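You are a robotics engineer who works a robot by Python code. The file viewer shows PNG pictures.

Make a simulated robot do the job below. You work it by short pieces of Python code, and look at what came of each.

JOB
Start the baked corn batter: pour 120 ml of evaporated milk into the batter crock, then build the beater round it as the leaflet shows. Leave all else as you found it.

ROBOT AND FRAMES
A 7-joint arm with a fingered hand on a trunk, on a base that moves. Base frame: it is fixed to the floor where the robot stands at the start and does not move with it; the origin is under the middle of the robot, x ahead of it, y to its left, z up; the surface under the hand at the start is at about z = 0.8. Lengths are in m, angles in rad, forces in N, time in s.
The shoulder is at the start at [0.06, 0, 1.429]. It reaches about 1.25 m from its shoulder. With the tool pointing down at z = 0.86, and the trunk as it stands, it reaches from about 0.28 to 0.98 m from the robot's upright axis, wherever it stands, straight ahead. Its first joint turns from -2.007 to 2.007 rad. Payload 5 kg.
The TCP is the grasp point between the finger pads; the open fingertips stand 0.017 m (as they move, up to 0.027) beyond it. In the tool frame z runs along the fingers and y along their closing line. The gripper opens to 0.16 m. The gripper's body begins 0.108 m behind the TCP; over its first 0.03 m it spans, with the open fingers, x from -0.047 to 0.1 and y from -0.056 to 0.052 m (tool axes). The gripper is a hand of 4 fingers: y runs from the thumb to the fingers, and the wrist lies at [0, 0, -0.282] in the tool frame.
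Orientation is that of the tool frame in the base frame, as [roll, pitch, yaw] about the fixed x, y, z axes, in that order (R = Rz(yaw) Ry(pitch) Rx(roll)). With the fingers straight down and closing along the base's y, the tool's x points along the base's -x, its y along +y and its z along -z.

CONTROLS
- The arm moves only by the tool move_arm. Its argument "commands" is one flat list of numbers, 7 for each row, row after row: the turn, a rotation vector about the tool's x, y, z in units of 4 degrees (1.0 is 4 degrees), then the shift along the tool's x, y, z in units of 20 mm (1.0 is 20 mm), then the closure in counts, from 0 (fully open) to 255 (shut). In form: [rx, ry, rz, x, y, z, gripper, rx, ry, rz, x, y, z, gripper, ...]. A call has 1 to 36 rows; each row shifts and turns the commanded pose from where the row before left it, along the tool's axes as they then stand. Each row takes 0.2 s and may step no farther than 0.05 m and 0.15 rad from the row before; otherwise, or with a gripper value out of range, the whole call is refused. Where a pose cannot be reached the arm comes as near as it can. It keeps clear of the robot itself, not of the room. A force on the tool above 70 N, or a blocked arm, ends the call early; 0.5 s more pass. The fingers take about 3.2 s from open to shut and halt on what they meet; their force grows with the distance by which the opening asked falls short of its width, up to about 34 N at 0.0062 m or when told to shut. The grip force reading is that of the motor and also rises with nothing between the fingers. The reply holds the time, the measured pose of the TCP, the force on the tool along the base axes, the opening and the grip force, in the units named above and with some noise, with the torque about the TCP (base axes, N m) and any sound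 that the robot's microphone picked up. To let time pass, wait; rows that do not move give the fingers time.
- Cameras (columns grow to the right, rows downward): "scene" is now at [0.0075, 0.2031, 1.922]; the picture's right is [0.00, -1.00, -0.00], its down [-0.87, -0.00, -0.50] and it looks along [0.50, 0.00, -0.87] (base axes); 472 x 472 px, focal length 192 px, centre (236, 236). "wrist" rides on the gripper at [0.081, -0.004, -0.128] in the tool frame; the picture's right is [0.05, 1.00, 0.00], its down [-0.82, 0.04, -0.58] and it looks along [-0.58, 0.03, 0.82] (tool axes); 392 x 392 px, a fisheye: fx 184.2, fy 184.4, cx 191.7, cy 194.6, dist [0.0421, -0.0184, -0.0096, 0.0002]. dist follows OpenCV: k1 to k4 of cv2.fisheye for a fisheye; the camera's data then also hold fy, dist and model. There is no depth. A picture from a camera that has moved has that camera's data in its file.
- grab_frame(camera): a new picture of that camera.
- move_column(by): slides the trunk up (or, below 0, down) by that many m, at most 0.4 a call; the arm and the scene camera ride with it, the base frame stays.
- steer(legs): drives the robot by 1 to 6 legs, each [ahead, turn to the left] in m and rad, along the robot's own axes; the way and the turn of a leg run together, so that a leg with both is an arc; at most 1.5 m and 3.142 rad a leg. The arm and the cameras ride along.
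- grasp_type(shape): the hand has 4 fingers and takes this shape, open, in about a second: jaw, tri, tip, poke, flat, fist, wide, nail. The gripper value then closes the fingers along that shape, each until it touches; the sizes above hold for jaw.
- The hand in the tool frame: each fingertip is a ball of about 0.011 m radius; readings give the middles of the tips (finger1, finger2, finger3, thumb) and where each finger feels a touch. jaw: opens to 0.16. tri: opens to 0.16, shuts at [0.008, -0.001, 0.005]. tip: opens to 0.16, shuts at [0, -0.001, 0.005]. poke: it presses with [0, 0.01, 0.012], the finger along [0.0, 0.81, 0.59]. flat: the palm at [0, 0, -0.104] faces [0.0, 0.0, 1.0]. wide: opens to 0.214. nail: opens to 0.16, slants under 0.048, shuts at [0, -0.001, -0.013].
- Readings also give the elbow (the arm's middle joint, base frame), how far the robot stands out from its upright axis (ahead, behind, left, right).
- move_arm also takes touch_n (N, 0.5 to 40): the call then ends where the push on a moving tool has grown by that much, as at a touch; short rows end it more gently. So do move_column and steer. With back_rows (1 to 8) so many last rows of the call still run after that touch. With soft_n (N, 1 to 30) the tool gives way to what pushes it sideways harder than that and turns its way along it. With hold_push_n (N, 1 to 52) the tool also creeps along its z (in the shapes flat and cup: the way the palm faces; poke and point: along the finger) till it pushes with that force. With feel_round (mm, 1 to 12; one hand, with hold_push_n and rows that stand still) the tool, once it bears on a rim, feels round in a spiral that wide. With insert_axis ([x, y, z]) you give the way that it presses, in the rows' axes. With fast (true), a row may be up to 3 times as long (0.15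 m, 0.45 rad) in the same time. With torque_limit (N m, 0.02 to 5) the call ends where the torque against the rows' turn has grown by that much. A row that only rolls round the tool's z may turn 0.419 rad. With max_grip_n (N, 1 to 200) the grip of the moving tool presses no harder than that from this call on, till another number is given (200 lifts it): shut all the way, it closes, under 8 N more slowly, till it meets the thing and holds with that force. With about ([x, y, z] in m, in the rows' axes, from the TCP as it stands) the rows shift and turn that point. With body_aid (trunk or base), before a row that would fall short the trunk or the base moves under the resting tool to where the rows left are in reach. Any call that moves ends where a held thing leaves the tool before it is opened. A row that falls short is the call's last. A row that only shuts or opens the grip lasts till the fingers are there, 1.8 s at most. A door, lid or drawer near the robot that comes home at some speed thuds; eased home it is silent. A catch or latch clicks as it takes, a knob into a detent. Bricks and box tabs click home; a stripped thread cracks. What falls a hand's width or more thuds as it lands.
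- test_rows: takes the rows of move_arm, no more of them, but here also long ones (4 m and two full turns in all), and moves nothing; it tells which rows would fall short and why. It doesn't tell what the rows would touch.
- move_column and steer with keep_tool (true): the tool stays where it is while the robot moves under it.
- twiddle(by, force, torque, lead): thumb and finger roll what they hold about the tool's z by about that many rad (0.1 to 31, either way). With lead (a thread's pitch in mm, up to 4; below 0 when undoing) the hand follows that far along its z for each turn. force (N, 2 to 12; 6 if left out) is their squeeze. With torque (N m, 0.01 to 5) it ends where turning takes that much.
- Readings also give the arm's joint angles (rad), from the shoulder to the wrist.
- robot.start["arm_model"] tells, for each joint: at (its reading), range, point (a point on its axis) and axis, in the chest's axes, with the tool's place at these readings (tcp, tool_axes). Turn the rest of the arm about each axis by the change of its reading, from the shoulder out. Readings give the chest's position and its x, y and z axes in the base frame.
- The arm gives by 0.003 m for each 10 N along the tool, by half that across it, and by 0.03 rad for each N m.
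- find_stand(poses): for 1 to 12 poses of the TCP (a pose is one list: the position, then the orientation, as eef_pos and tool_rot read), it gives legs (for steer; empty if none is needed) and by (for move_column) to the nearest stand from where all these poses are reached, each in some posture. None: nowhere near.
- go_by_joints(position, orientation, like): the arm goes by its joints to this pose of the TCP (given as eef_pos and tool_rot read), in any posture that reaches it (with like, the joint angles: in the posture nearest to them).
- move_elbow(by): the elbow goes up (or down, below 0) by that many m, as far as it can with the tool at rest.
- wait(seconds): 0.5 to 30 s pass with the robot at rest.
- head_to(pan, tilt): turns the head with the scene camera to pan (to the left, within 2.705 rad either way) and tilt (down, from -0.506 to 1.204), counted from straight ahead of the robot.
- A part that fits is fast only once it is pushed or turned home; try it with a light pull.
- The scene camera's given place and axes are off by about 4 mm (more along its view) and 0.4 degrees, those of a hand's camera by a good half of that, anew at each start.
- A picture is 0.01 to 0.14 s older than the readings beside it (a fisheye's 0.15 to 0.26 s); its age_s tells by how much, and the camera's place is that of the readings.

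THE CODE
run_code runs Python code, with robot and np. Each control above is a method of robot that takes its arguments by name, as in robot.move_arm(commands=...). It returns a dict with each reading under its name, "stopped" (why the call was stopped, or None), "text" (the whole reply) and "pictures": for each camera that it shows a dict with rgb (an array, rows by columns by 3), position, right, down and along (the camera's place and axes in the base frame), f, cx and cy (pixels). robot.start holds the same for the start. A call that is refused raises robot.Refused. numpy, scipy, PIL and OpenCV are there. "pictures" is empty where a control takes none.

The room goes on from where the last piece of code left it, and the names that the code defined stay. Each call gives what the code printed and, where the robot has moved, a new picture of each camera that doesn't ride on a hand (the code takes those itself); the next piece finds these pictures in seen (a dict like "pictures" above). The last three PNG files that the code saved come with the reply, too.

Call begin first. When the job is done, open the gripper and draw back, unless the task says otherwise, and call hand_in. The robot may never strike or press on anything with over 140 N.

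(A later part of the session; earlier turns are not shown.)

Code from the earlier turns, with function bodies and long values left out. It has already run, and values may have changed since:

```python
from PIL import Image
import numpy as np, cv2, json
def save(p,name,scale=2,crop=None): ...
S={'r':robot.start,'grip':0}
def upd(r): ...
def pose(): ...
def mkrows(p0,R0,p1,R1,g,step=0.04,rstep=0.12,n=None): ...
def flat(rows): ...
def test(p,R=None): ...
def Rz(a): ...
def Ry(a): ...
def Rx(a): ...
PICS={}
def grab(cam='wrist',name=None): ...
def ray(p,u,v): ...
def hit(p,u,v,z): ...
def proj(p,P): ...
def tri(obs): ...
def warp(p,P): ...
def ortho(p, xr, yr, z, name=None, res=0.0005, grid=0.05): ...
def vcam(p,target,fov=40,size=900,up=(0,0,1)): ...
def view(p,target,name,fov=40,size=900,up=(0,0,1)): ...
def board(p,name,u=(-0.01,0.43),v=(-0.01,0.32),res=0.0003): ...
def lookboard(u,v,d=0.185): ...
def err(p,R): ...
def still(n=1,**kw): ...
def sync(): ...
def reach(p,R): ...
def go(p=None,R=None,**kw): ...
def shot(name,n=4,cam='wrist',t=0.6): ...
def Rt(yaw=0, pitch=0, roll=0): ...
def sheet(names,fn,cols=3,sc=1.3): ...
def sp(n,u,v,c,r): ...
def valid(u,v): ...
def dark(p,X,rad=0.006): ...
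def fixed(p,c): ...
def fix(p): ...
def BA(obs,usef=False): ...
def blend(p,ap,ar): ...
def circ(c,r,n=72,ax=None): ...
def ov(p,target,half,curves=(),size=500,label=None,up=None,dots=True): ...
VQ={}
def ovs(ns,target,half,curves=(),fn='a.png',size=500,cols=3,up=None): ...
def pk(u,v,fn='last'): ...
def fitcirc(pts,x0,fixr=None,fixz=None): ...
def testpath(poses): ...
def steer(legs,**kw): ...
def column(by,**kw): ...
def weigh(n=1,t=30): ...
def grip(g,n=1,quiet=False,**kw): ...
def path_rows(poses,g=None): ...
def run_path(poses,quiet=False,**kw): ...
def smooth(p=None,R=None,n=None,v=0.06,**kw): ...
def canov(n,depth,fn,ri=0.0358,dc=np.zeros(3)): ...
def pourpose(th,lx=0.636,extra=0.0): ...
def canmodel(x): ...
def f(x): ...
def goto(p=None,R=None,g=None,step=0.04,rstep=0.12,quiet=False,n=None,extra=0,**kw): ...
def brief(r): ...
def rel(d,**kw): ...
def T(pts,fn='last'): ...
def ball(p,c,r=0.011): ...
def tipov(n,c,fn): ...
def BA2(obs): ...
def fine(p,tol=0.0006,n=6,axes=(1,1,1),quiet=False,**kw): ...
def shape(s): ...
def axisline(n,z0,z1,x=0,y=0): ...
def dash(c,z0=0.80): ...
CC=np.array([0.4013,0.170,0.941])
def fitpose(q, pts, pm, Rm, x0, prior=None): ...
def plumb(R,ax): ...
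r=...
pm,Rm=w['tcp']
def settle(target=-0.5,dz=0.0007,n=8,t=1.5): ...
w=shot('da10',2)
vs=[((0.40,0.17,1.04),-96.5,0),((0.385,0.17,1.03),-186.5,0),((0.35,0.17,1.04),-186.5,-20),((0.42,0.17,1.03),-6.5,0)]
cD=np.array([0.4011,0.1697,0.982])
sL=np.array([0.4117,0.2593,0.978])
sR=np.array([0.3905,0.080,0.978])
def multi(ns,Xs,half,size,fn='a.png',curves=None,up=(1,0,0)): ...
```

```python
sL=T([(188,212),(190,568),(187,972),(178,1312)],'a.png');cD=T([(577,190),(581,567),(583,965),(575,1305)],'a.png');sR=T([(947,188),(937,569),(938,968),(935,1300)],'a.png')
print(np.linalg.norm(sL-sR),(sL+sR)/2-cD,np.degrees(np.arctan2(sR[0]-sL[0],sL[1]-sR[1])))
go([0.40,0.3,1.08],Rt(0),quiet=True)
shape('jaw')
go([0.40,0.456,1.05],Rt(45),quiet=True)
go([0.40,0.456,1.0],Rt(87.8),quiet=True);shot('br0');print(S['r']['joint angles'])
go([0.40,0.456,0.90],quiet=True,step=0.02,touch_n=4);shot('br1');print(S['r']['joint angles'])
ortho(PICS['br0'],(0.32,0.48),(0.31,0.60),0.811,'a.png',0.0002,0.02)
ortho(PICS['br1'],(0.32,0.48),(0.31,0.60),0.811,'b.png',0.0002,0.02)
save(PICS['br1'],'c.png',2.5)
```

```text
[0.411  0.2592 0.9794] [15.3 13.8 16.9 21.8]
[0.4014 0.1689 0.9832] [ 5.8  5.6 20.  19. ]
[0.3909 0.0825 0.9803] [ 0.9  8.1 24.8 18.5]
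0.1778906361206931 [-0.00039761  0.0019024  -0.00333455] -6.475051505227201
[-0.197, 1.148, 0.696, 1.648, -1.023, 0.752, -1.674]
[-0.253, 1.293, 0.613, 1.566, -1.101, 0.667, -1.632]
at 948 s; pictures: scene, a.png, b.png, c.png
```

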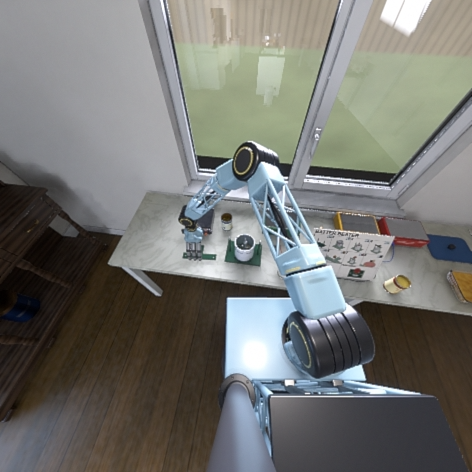

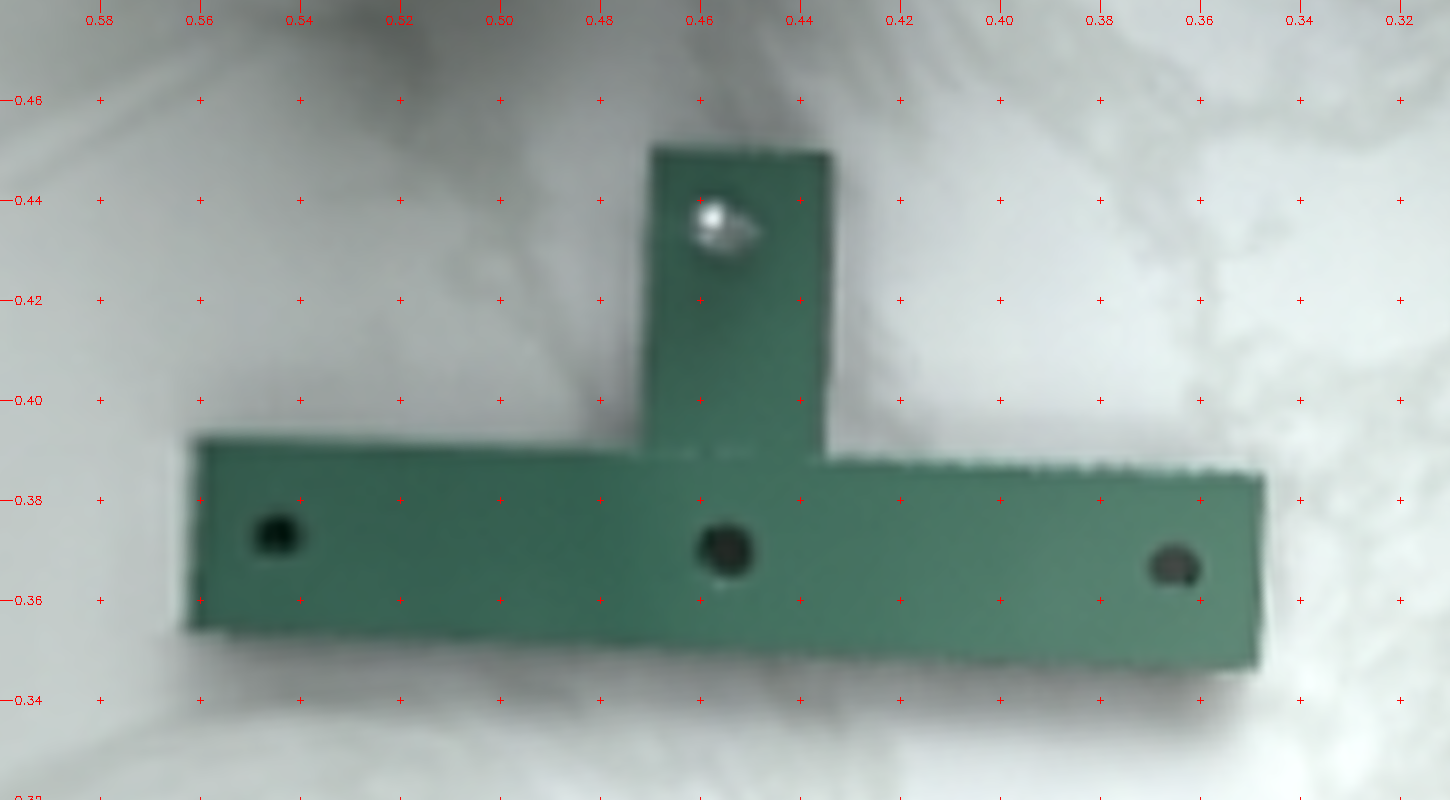

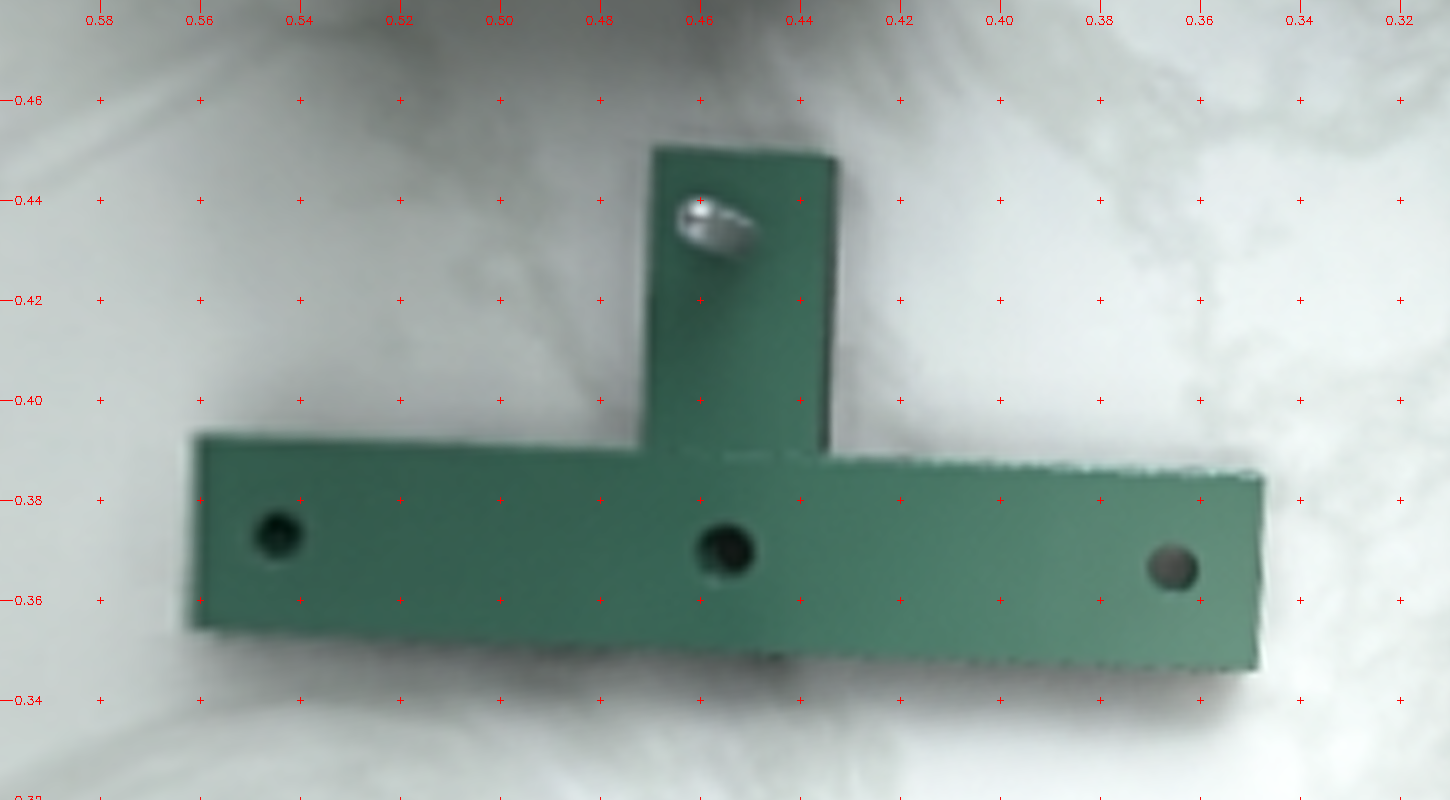

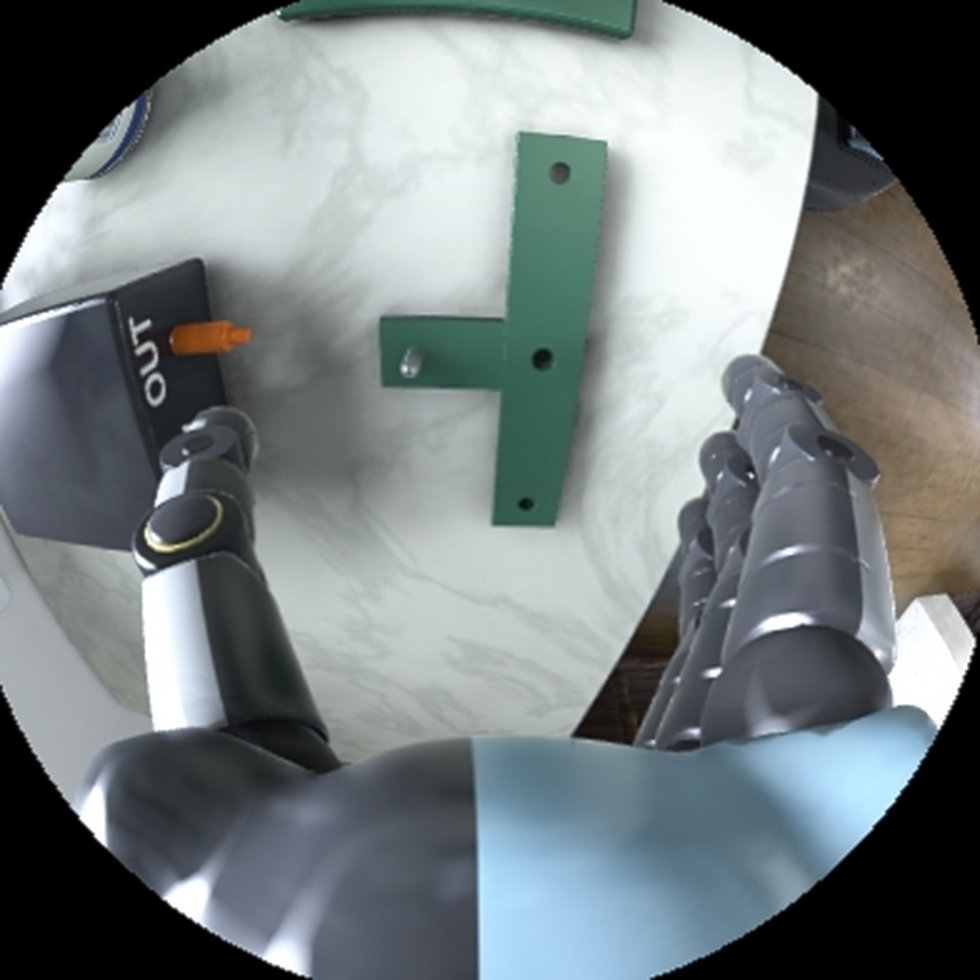

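```python
print(tri([(PICS['br1'],249/2.5,336/2.5),sp('k2',1272,219,2,0),sp('k11',1273,557,2,1),sp('k5',1335,589,2,1),(PICS['b0'],155/2.5,237/2.5)]))
print(tri([(PICS['br1'],171/2.5,341/2.5),sp('k2',1272,243,2,0),sp('k5',1358,591,2,1),(PICS['b0'],159/2.5,192/2.5)]))
grip(62,2)
go([0.399,0.4537,0.865],Rt(87.95),quiet=True,step=0.005,touch_n=3);w=shot('br2');save(w,'a.png',2.5)
```

```text
(array([0.5037103 , 0.42797634, 0.83817335]), [2.336262813388198, 1.0962835573427654, 1.9554510198991357, 2.377517269127141, 1.4145145995499717])
(array([0.54087516, 0.4279634 , 0.84262682]), [2.510763519928809, 2.0490003146721705, 2.6989524923898007, 0.8924415462259382])
time:950.5 | eef_pos:[0.3994, 0.4548, 0.9002] | tool_rot:[3.14, 0.0, -1.613] | wrist_force:[-0.4, 0.3, 0.0] | mean force:[-0.03, 0.1, -0.05] | moment:[-0.04, -0.03, 0.01] | gripper_width:0.1199 | gripper_force:0.1
   tips [[0.03, 0.0705, 0.006], [0.0003, 0.0704, 0.0063], [-0.0294, 0.0701, 0.0059], [-0.0002, -0.0718, 0.0044]]
at 953 s; pictures: scene, a.png
```

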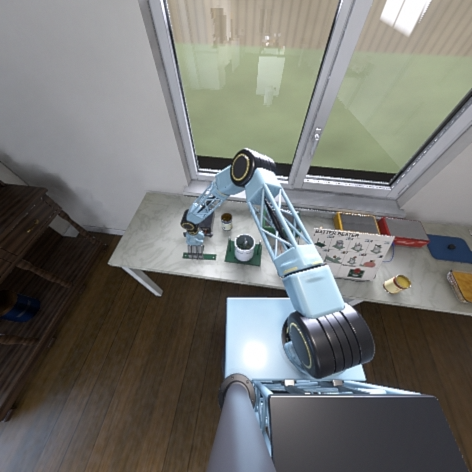

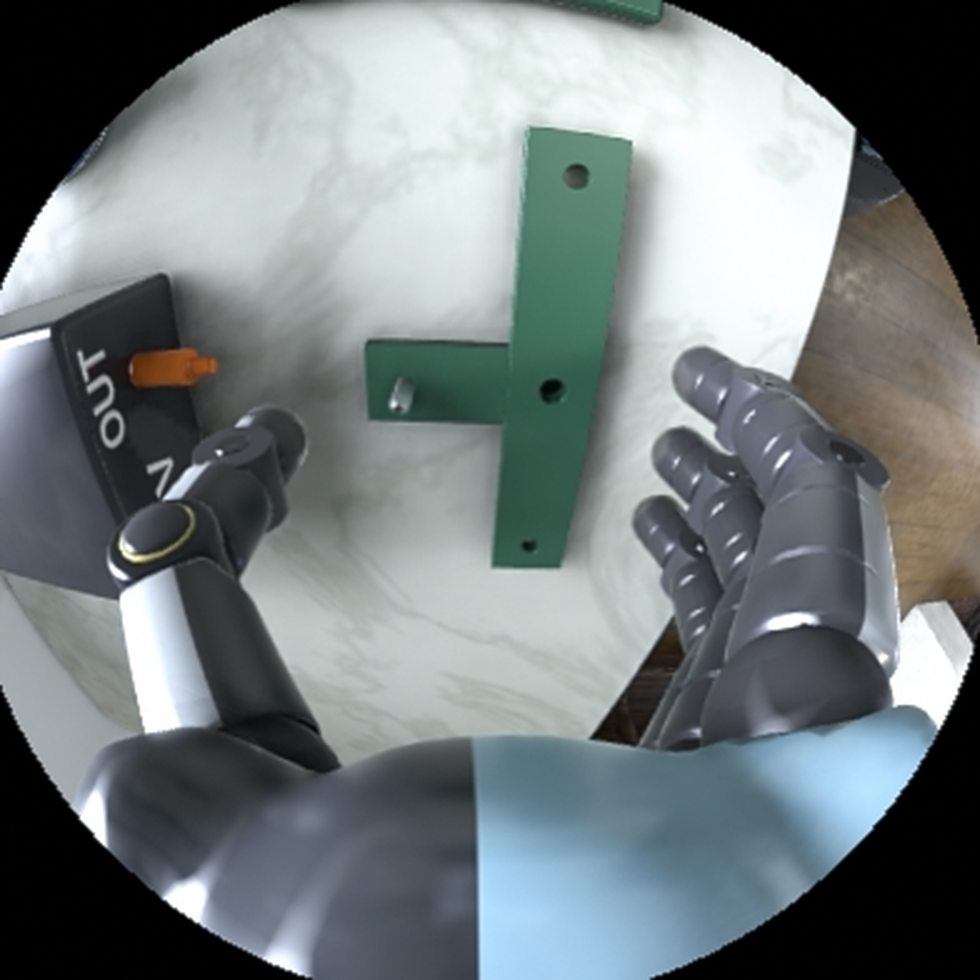

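```python
go([0.3995,0.4537,0.826],quiet=True,step=0.004,touch_n=3)
fine([0.400,0.4537,0.826],0.0008)
r=rel([0,0,-0.014],step=0.001,touch_n=3)
weigh(1,2)
w=shot('br3');save(w,'a.png',2.5);brief(S['r'])
```

```text
fine 0 [-0.4 -0.6  0.5]
time:959.5 | eef_pos:[0.4007, 0.4549, 0.8171] | tool_rot:[3.138, 0.001, -1.607] | wrist_force:[0.2, -0.3, 1.4] | moment:[-0.03, 0.12, 0.0] | gripper_width:0.121 | gripper_force:0.1
    ['touch: [[0.0306, 0.0771, 0.0175], -, -, -]', "stopped in row 15: the force on the tool changed by as much as was asked; the commanded pose now lies on the row's line, as far along as the tool got"]
mean force [[-0.09, -0.24, 1.01]]
time:962.1 | eef_pos:[0.4006, 0.455, 0.8171] | tool_rot:[3.138, 0.002, -1.607] | wrist_force:[0.4, -0.1, 0.7] | mean force:[-0.43, -0.09, 0.89] | moment:[0.01, 0.08, 0.02] | gripper_width:0.1207 | gripper_force:0.0
    ['touch: [[0.0305, 0.0765, 0.0185], -, [-0.0295, 0.0762, 0.0177], -]']
at 962 s; pictures: scene, a.png
```

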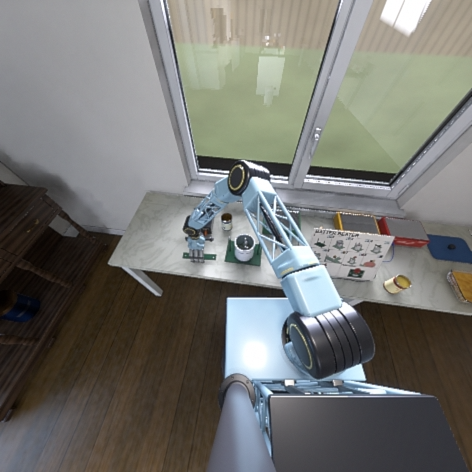

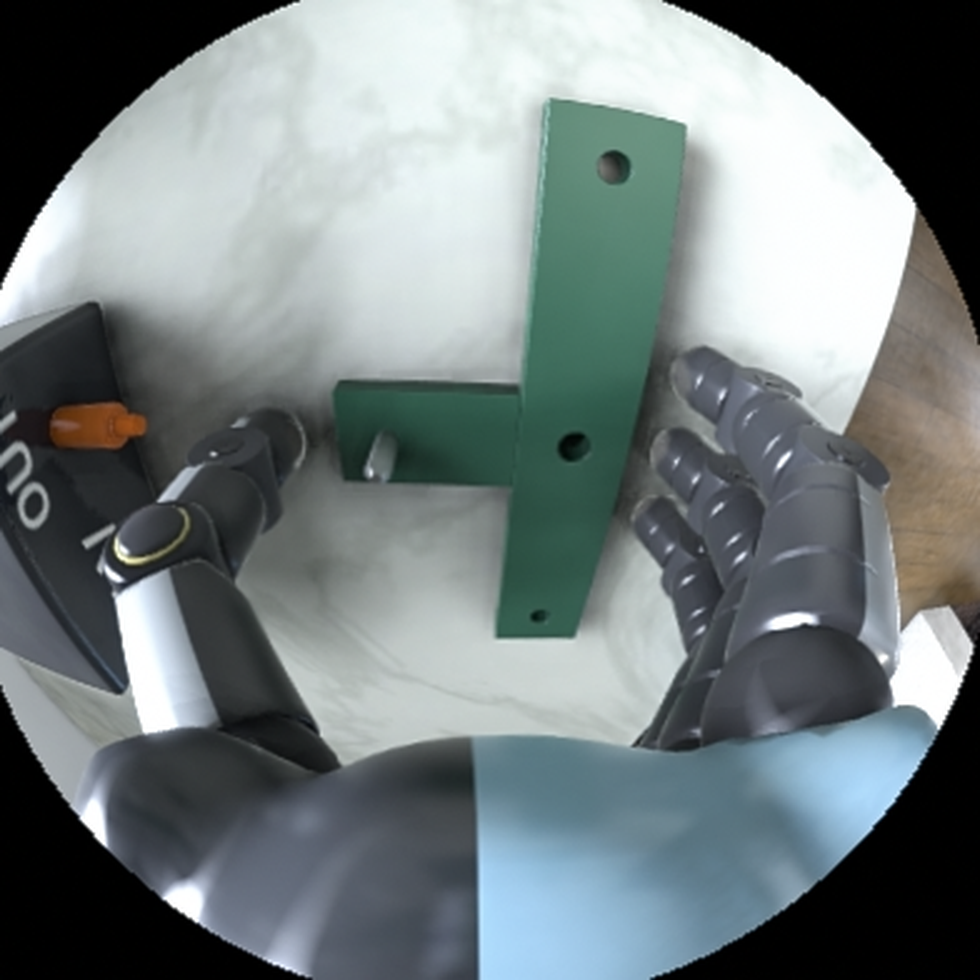

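```python
grip(80,2,quiet=True,max_grip_n=15)
grip(255,6,max_grip_n=15)
w=shot('br4',2)
smooth(S['cmd'][0]+[0,0,0.025],n=10);W=weigh(1,4)
w=shot('br5');brief(S['r']);print(S['r']['fingertips'])
sheet(['br4','br5'],'a.png',2,2)
```

```text
time:965.8 | eef_pos:[0.4002, 0.4545, 0.8186] | tool_rot:[3.141, 0.001, -1.605] | wrist_force:[0.2, -0.4, 2.5] | mean force:[-0.34, -0.01, 2.22] | moment:[-0.01, 0.07, -0.02] | gripper_width:0.0929 | gripper_force:15.3
    ['touch: [[0.0316, 0.0505, 0.0099], [0.0006, 0.0489, 0.0089], [-0.0301, 0.05, 0.0097], [-0.0002, -0.0529, 0.0085]]']
   tips [[0.0296, 0.0562, 0.006], [-0.0001, 0.056, 0.0059], [-0.0296, 0.057, 0.0061], [0.0007, -0.0626, 0.0043]]
time:968.2 | eef_pos:[0.4012, 0.4537, 0.8341] | tool_rot:[-3.138, 0.004, -1.604] | wrist_force:[1.5, -0.1, 0.2] | moment:[0.0, -0.02, -0.01] | gripper_width:0.0481 | gripper_force:13.3
    ['touch: [-, -, -, [-0.0024, -0.0233, 0.0047]]', 'stopped in row 8: the held thing left the tool; the commanded pose is now the measured one']
mean force [[0.65, -0.31, 1.01]]
time:973.2 | eef_pos:[0.4021, 0.4529, 0.8339] | tool_rot:[-3.14, 0.003, -1.604] | wrist_force:[1.9, -1.1, 0.7] | mean force:[1.06, -0.52, 1.26] | moment:[0.02, 0.03, -0.01] | gripper_width:0.0087 | gripper_force:6.5
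    ['touch: [-, [-0.002, 0.0043, 0.0057], -, [-0.0023, -0.0032, 0.0055]]']
[[0.03, 0.0103, 0.0058], [-0.0006, 0.0131, 0.0059], [-0.0301, 0.0102, 0.0052], [0.0002, -0.0141, 0.0015]]
at 973 s; pictures: scene, a.png
```

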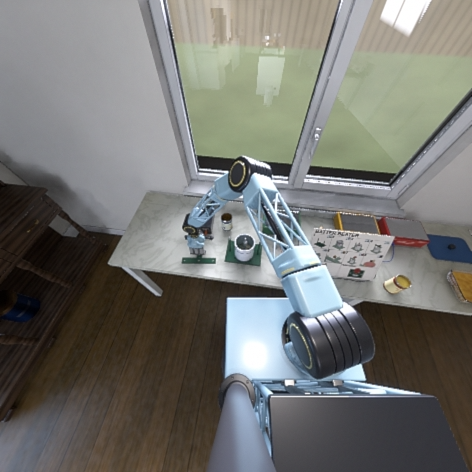

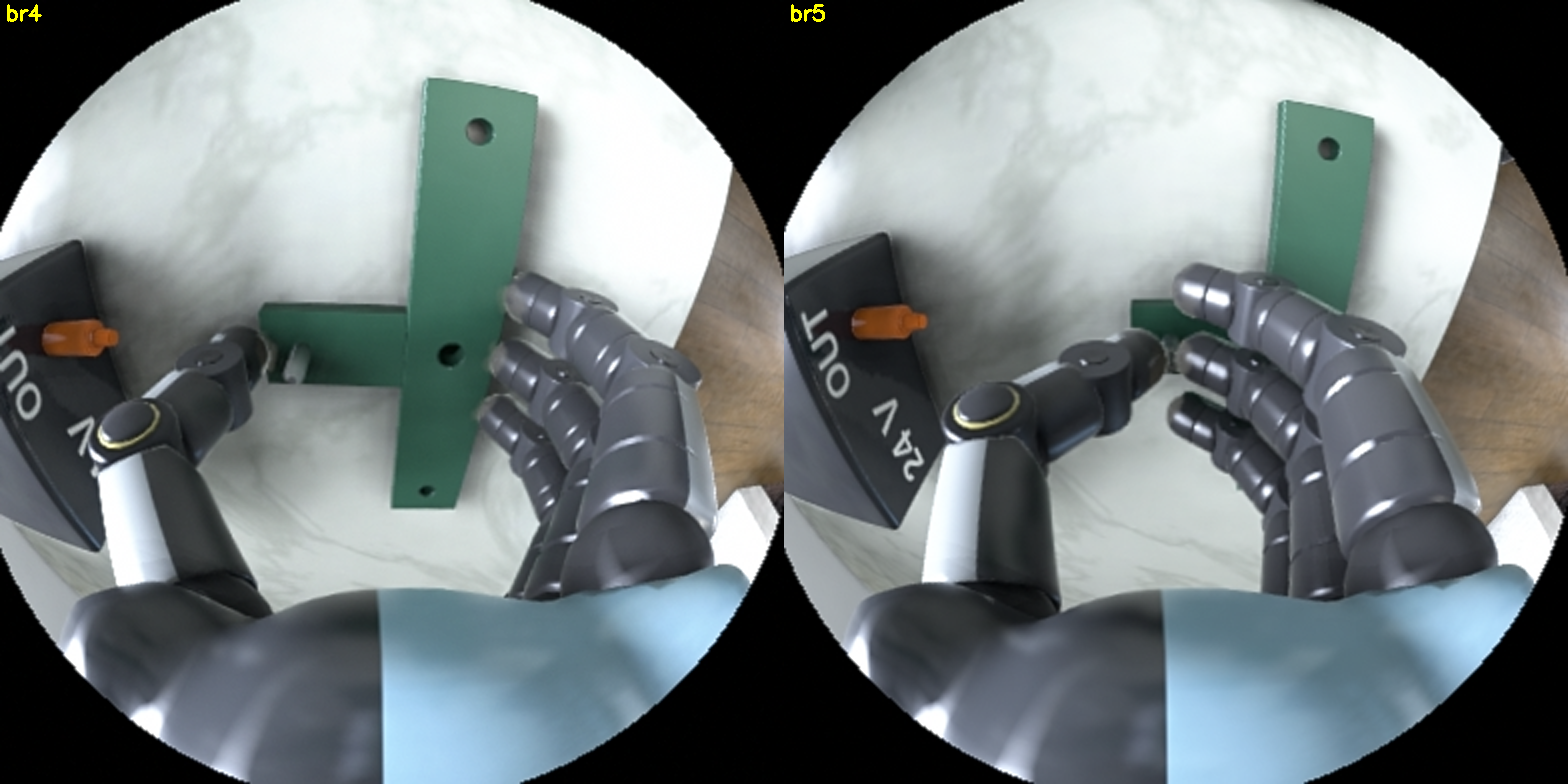

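```python
for g in(235,200): grip(g,2,quiet=True)
rel([0,0,0.06],step=0.01,quiet=True)
grip(62,2,quiet=True)
go([0.372,0.453,0.89],Rt(87.95),quiet=True)
w=shot('br6');ortho(w,(0.28,0.44),(0.31,0.60),0.8098,'b.png',0.0002,0.02);
```

```text
at 980 s; pictures: scene, b.png
```

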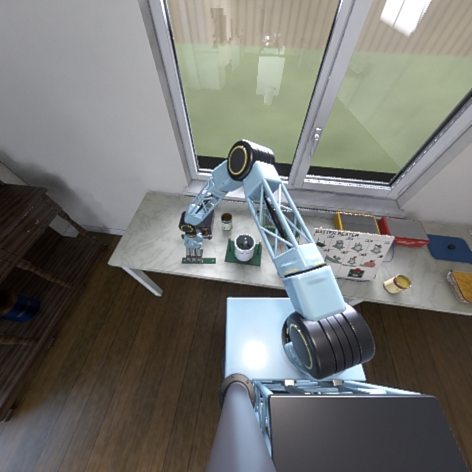

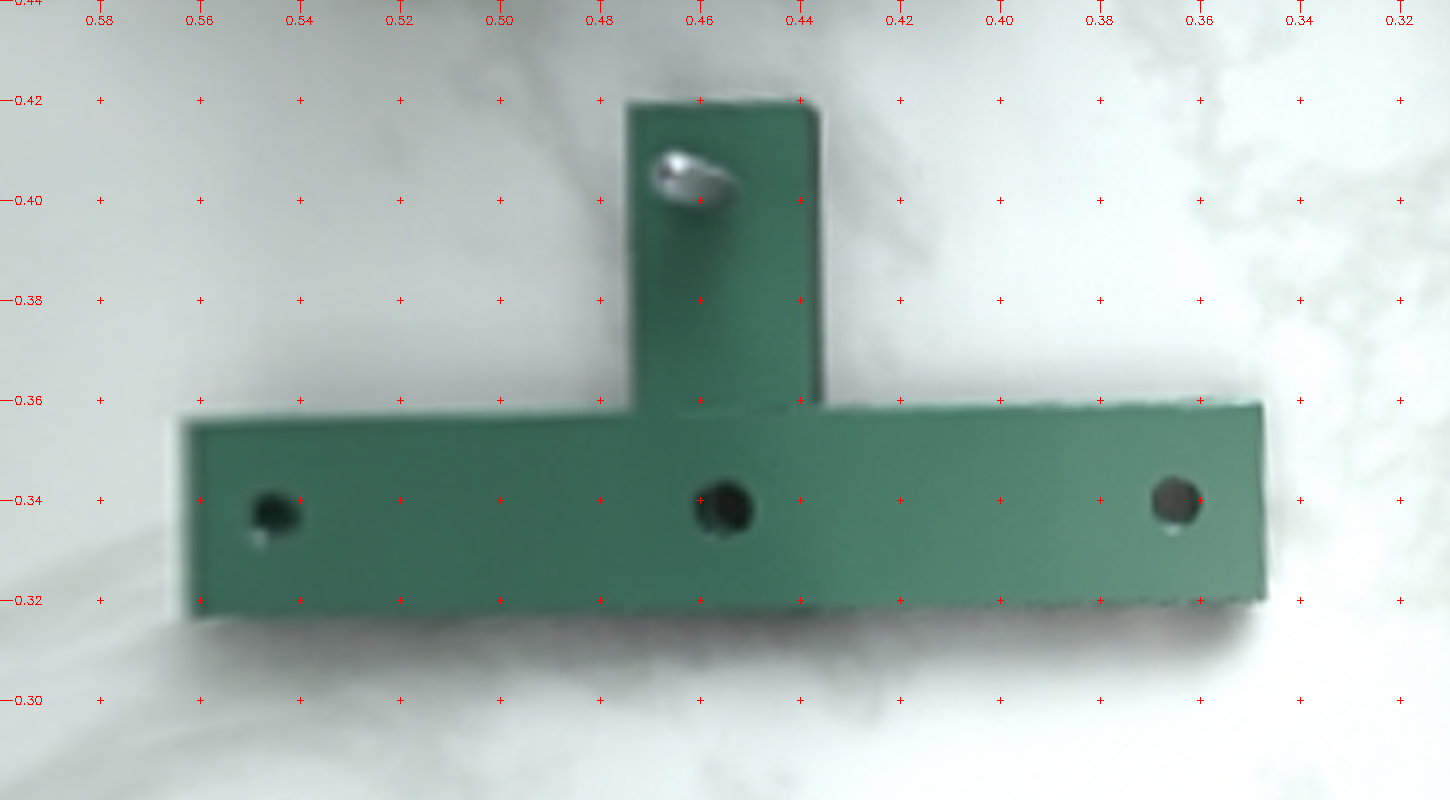

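```python
RB=Ry(0.8)@Rt(90.85)
grip(72,1,quiet=True)
go([0.369,0.4557,0.826],RB,quiet=True,step=0.005,touch_n=3)
fine([0.369,0.4557,0.826],0.0008)
r=rel([0,0,-0.014],step=0.001,touch_n=3)
r=grip(72,8,hold_push_n=8)
r=grip(112,10,hold_push_n=8,max_grip_n=12);sync()
w=shot('br7');save(w,'a.png',2.5);brief(S['r'])
```

```text
fine 0 [ 0.6 -0.4 -0.2]
time:987.7 | eef_pos:[0.3691, 0.4546, 0.8174] | tool_rot:[3.127, -0.004, -1.563] | wrist_force:[-0.5, -0.8, 0.7] | moment:[-0.01, -0.09, -0.03] | gripper_width:0.1144 | gripper_force:0.0
    ['touch: [-, -, -, [-0.0024, -0.0782, 0.0173]]', "stopped in row 12: the force on the tool changed by as much as was asked; the commanded pose now lies on the row's line, as far along as the tool got"]
time:989.4 | eef_pos:[0.3686, 0.4551, 0.8184] | tool_rot:[3.134, -0.001, -1.563] | wrist_force:[-0.4, -1.4, 9.0] | mean force:[-1.12, -1.12, 6.73] | moment:[0.05, -0.2, 0.02] | gripper_width:0.1155 | gripper_force:0.0
    ['touch: [-, [-0.0007, 0.0719, 0.0184], [-0.0321, 0.0724, 0.0185], [-0.0002, -0.0788, 0.0173]]']
   tips [[0.0295, 0.0681, 0.006], [-0.0002, 0.0683, 0.007], [-0.0296, 0.0687, 0.0065], [-0.0001, -0.0691, 0.0041]]
time:991.6 | eef_pos:[0.369, 0.4555, 0.8185] | tool_rot:[3.129, 0.0, -1.56] | wrist_force:[-1.2, 0.4, 8.3] | mean force:[-0.95, 0.08, 7.83] | moment:[0.0, -0.13, 0.07] | gripper_width:0.0937 | gripper_force:11.9
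    ['touch: [[0.0303, 0.0521, 0.01], [-0.0002, 0.051, 0.0102], [-0.031, 0.0524, 0.0114], [-0.0004, -0.0554, 0.009]]']
   tips [[0.0297, 0.0566, 0.0059], [0.0007, 0.0564, 0.0058], [-0.0297, 0.0572, 0.0053], [-0.0004, -0.0616, 0.0043]]
time:992.2 | eef_pos:[0.369, 0.4555, 0.8185] | tool_rot:[3.129, 0.0, -1.558] | wrist_force:[-1.9, 1.2, 7.5] | mean force:[-1.19, 0.71, 7.4] | moment:[-0.01, -0.12, 0.04] | gripper_width:0.0937 | gripper_force:11.8
    ['touch: [[0.0301, 0.0508, 0.0098], [-0.0002, 0.0508, 0.01], [-0.0315, 0.0517, 0.011], [-0.0001, -0.0556, 0.0101]]']
at 992 s; pictures: scene, a.png
```

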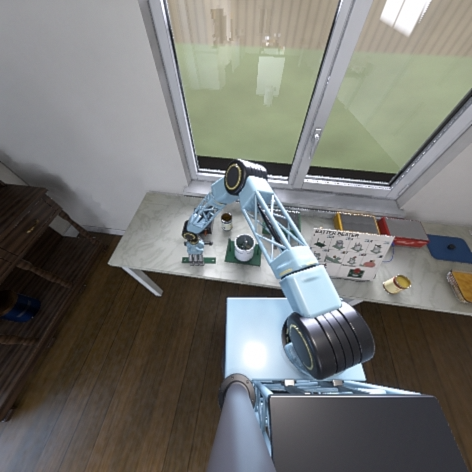

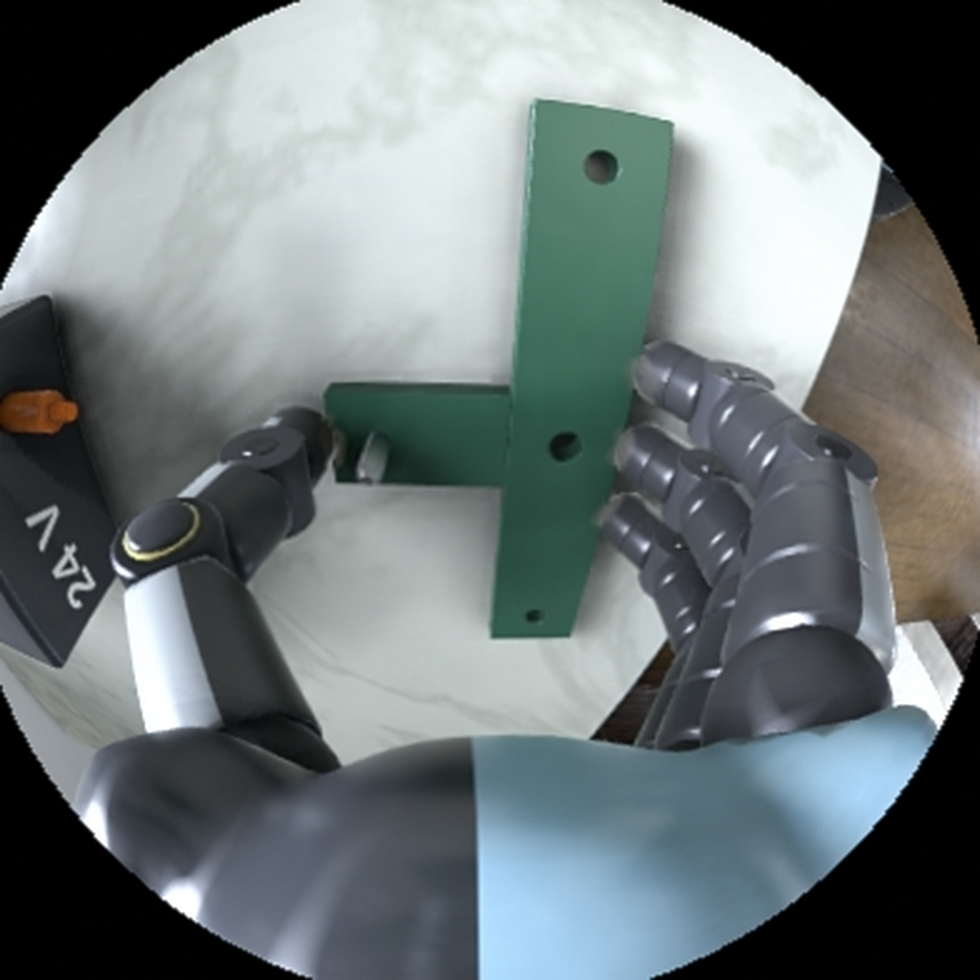

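```python
def touches(r): return [l for l in r['text'].split('\n') if l.startswith('touch')]
for i in range(6):
    r=rel([0,0,0.0015],quiet=True);r=upd(robot.wait(seconds=0.6))
    print(r['eef_pos'],r['mean force'],r['gripper_width'],r['gripper_force'],touches(r))
    if r['gripper_force']<4:break
w=shot('br8');save(w,'a.png',2.5)
```

```text
[0.3689, 0.4555, 0.8185] [-0.9, 0.91, 5.55] 0.0936 12.4 ['touch: [[0.0305, 0.0502, 0.009], [0.0006, 0.0499, 0.0092], [-0.0307, 0.0507, 0.0109], [0.0001, -0.054, 0.0075]]']
[0.3689, 0.4554, 0.8186] [-0.63, 1.35, 3.03] 0.0936 11.9 ['touch: [[0.0297, 0.0495, 0.0083], [-0.0004, 0.0488, 0.0075], [-0.031, 0.0494, 0.0089], [0.0001, -0.0525, 0.0071]]']
[0.3691, 0.4537, 0.821] [-0.54, -0.37, 0.12] 0.0927 4.6 ['touch: [[0.0298, 0.048, 0.011], [-0.0005, 0.0482, 0.0109], [-0.0303, 0.0488, 0.0115], [-0.0003, -0.0536, 0.0089]]']
[0.3687, 0.4547, 0.8213] [-0.49, -0.21, 2.65] 0.0905 4.5 ['touch: [[0.0302, 0.0484, 0.0135], [-0.0008, 0.0485, 0.0129], [-0.0294, 0.0483, 0.013], [0.0005, -0.0533, 0.0111]]']
[0.3692, 0.4533, 0.8232] [-1.2, -0.44, 3.14] 0.0892 0.8 ['touch: [[0.0304, 0.0483, 0.0142], [-0.0002, 0.0486, 0.0136], [-0.03, 0.0487, 0.014], [0.0007, -0.0533, 0.0118]]']
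at 999 s; pictures: scene, a.png
```

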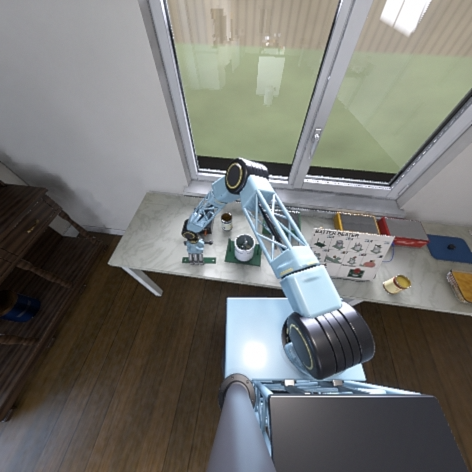

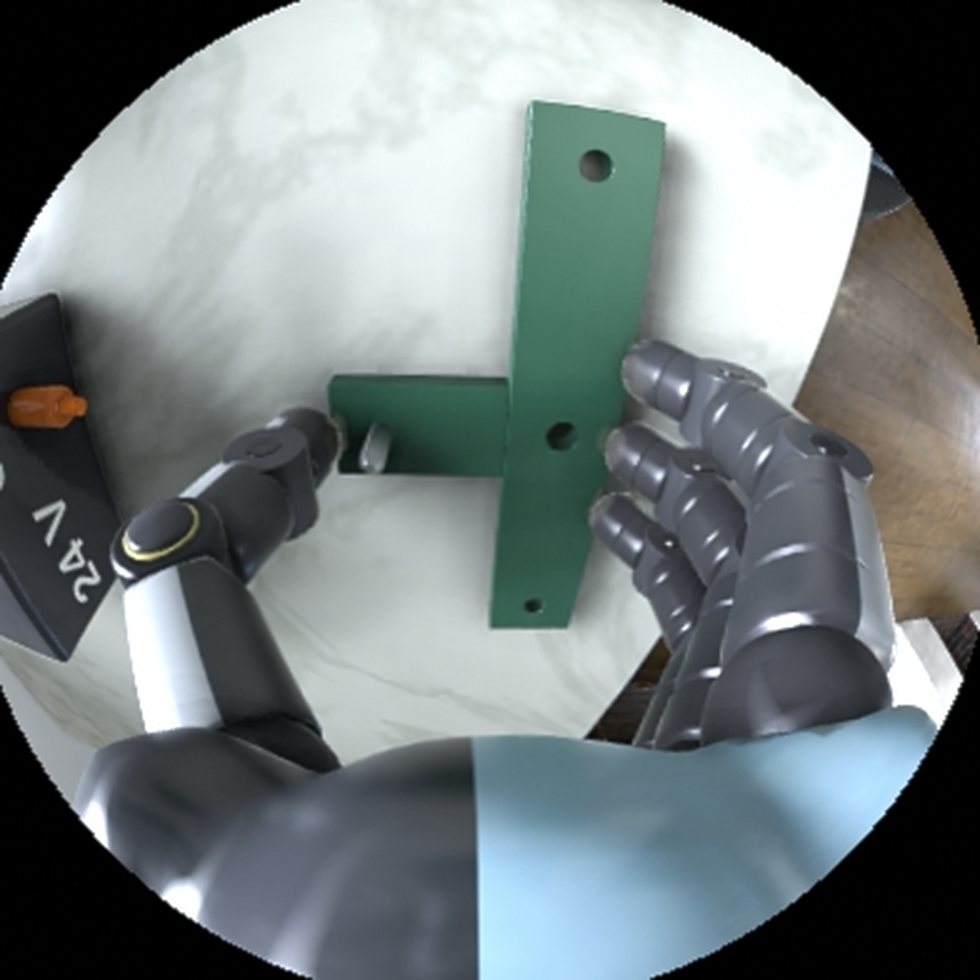

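```python
grip(80,2,quiet=True)
ortho(PICS['br6'],(0.20,0.36),(0.31,0.60),0.80,'a.png',0.0002,0.02)
ortho(PICS['k11'],(0.20,0.36),(0.31,0.60),0.80,'b.png',0.0002,0.02)
ortho(PICS['k2'],(0.20,0.36),(0.31,0.60),0.80,'c.png',0.0002,0.02);
```

```text
at 1000 s; pictures: scene, a.png, b.png, c.png
```

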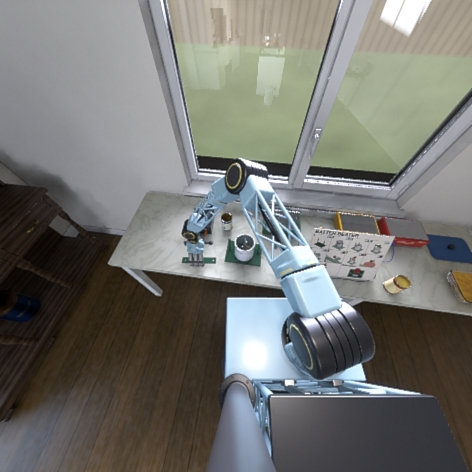

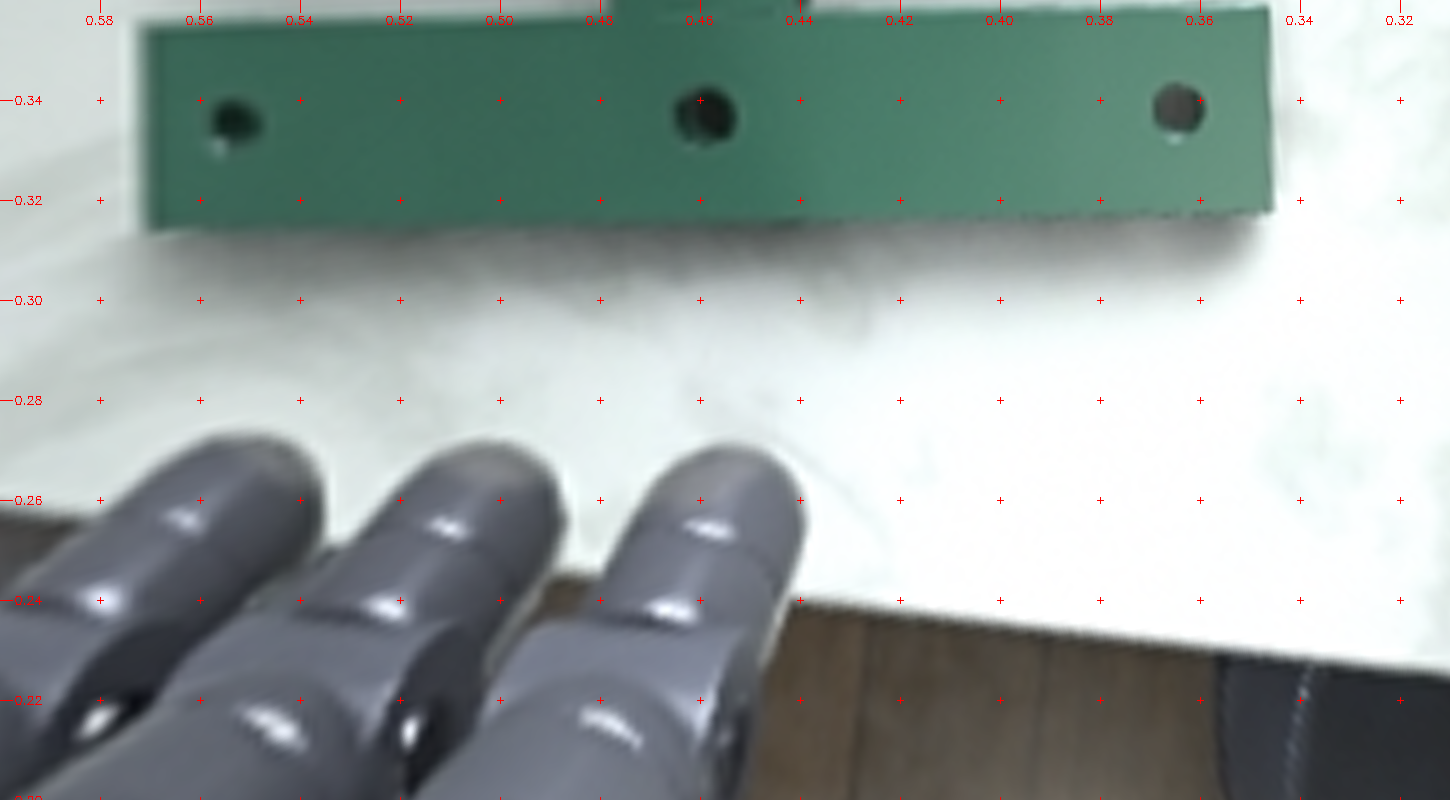

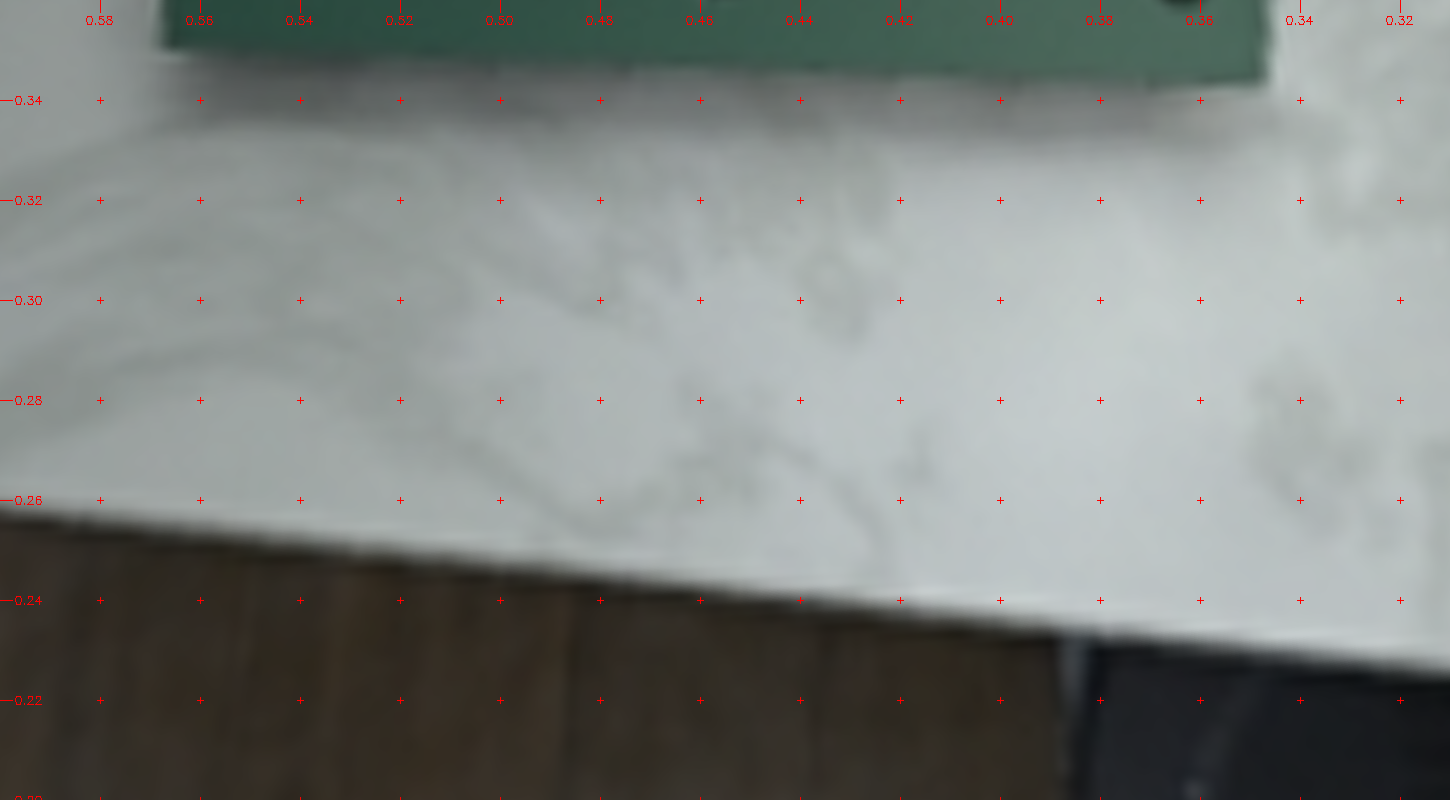

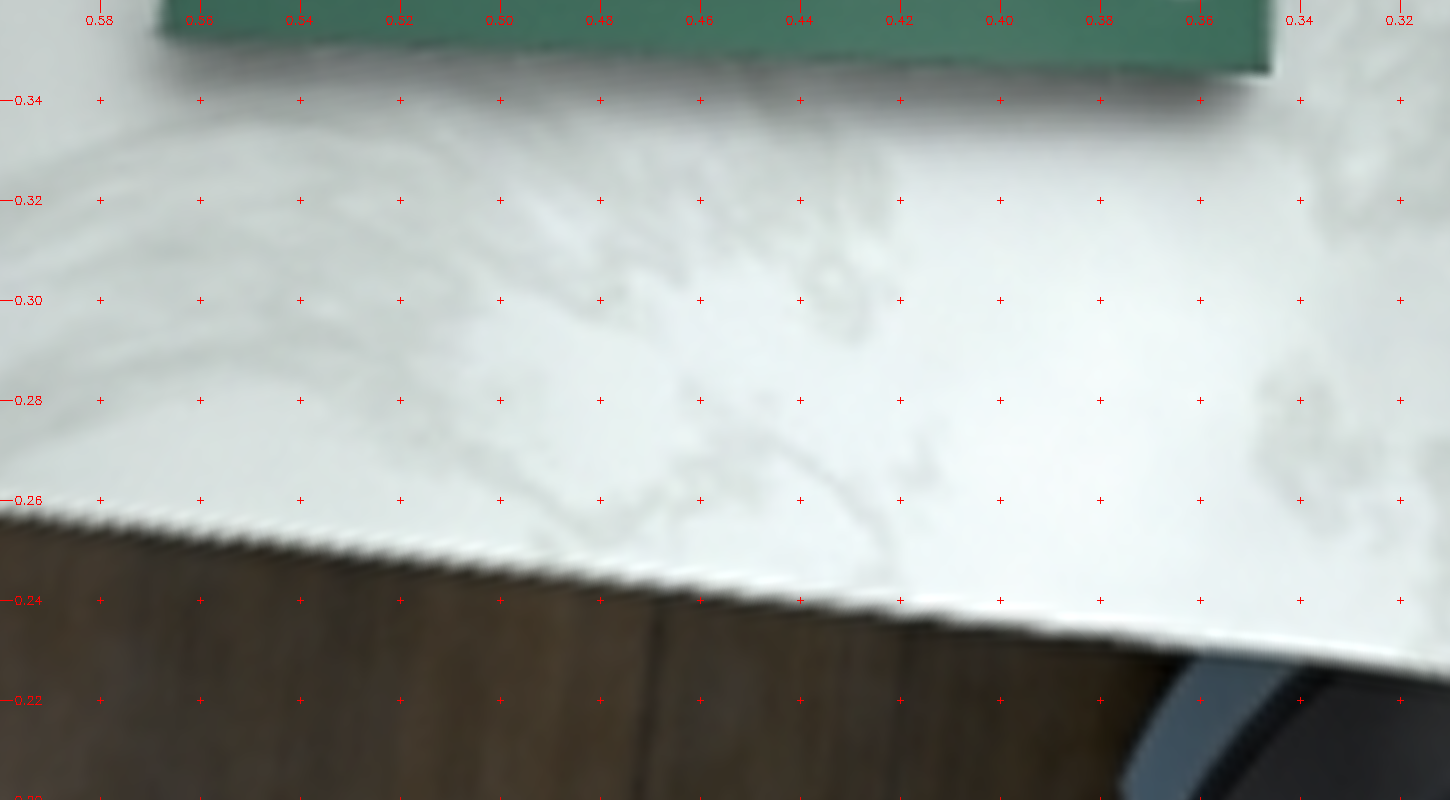

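```python
RB=Ry(0.5)@Rt(90.85)
S['cmd']=(pose()[0],pose()[1])
go([0.369,0.4555,0.821],RB,quiet=True);fine([0.369,0.4555,0.8197],0.0006)
grip(109,5,max_grip_n=6)
RB2=Rz(-7.05)@RB
p0=S['cmd'][0].copy()
r=smooth(p0+[-0.086,-0.005,0],RB2,n=30,touch_n=10)
w=shot('br9');brief(S['r']);ortho(w,(0.20,0.36),(0.31,0.60),0.81,'b.png',0.0002,0.02);
```

```text
fine 2 [ 0.5  0.2 -0.3]
time:1005.3 | eef_pos:[0.3696, 0.4557, 0.8195] | tool_rot:[3.136, -0.002, -1.553] | wrist_force:[0.7, 0.5, 0.8] | mean force:[0.38, 0.04, 0.26] | moment:[-0.01, -0.05, 0.04] | gripper_width:0.0944 | gripper_force:6.3
    ['touch: [[0.0303, 0.0487, 0.0099], [0.0001, 0.0491, 0.0083], [-0.0295, 0.0492, 0.0085], [0.0005, -0.0537, 0.0087]]']
   tips [[0.0305, 0.0566, 0.0061], [0.0002, 0.0563, 0.0054], [-0.0301, 0.0562, 0.0065], [-0.0002, -0.0617, 0.0039]]
time:1011.6 | eef_pos:[0.2837, 0.4524, 0.8214] | tool_rot:[3.139, 0.002, -1.679] | wrist_force:[1.4, -0.4, 3.1] | moment:[0.0, -0.14, 0.0] | gripper_width:0.0916 | gripper_force:1.3
    ['touch: [[0.0297, 0.0462, 0.0117], -, [-0.0297, 0.0468, 0.0117], [-0.0002, -0.0553, 0.0124]]']
time:1012.2 | eef_pos:[0.2838, 0.4524, 0.8214] | tool_rot:[3.139, 0.002, -1.679] | wrist_force:[1.5, -0.2, 3.2] | mean force:[1.3, 0.07, 2.68] | moment:[0.01, -0.1, 0.0] | gripper_width:0.0916 | gripper_force:1.2
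    ['touch: [[0.0302, 0.0458, 0.0119], -, [-0.0303, 0.0478, 0.0124], [0.0, -0.055, 0.0122]]']
at 1012 s; pictures: scene, b.png
```

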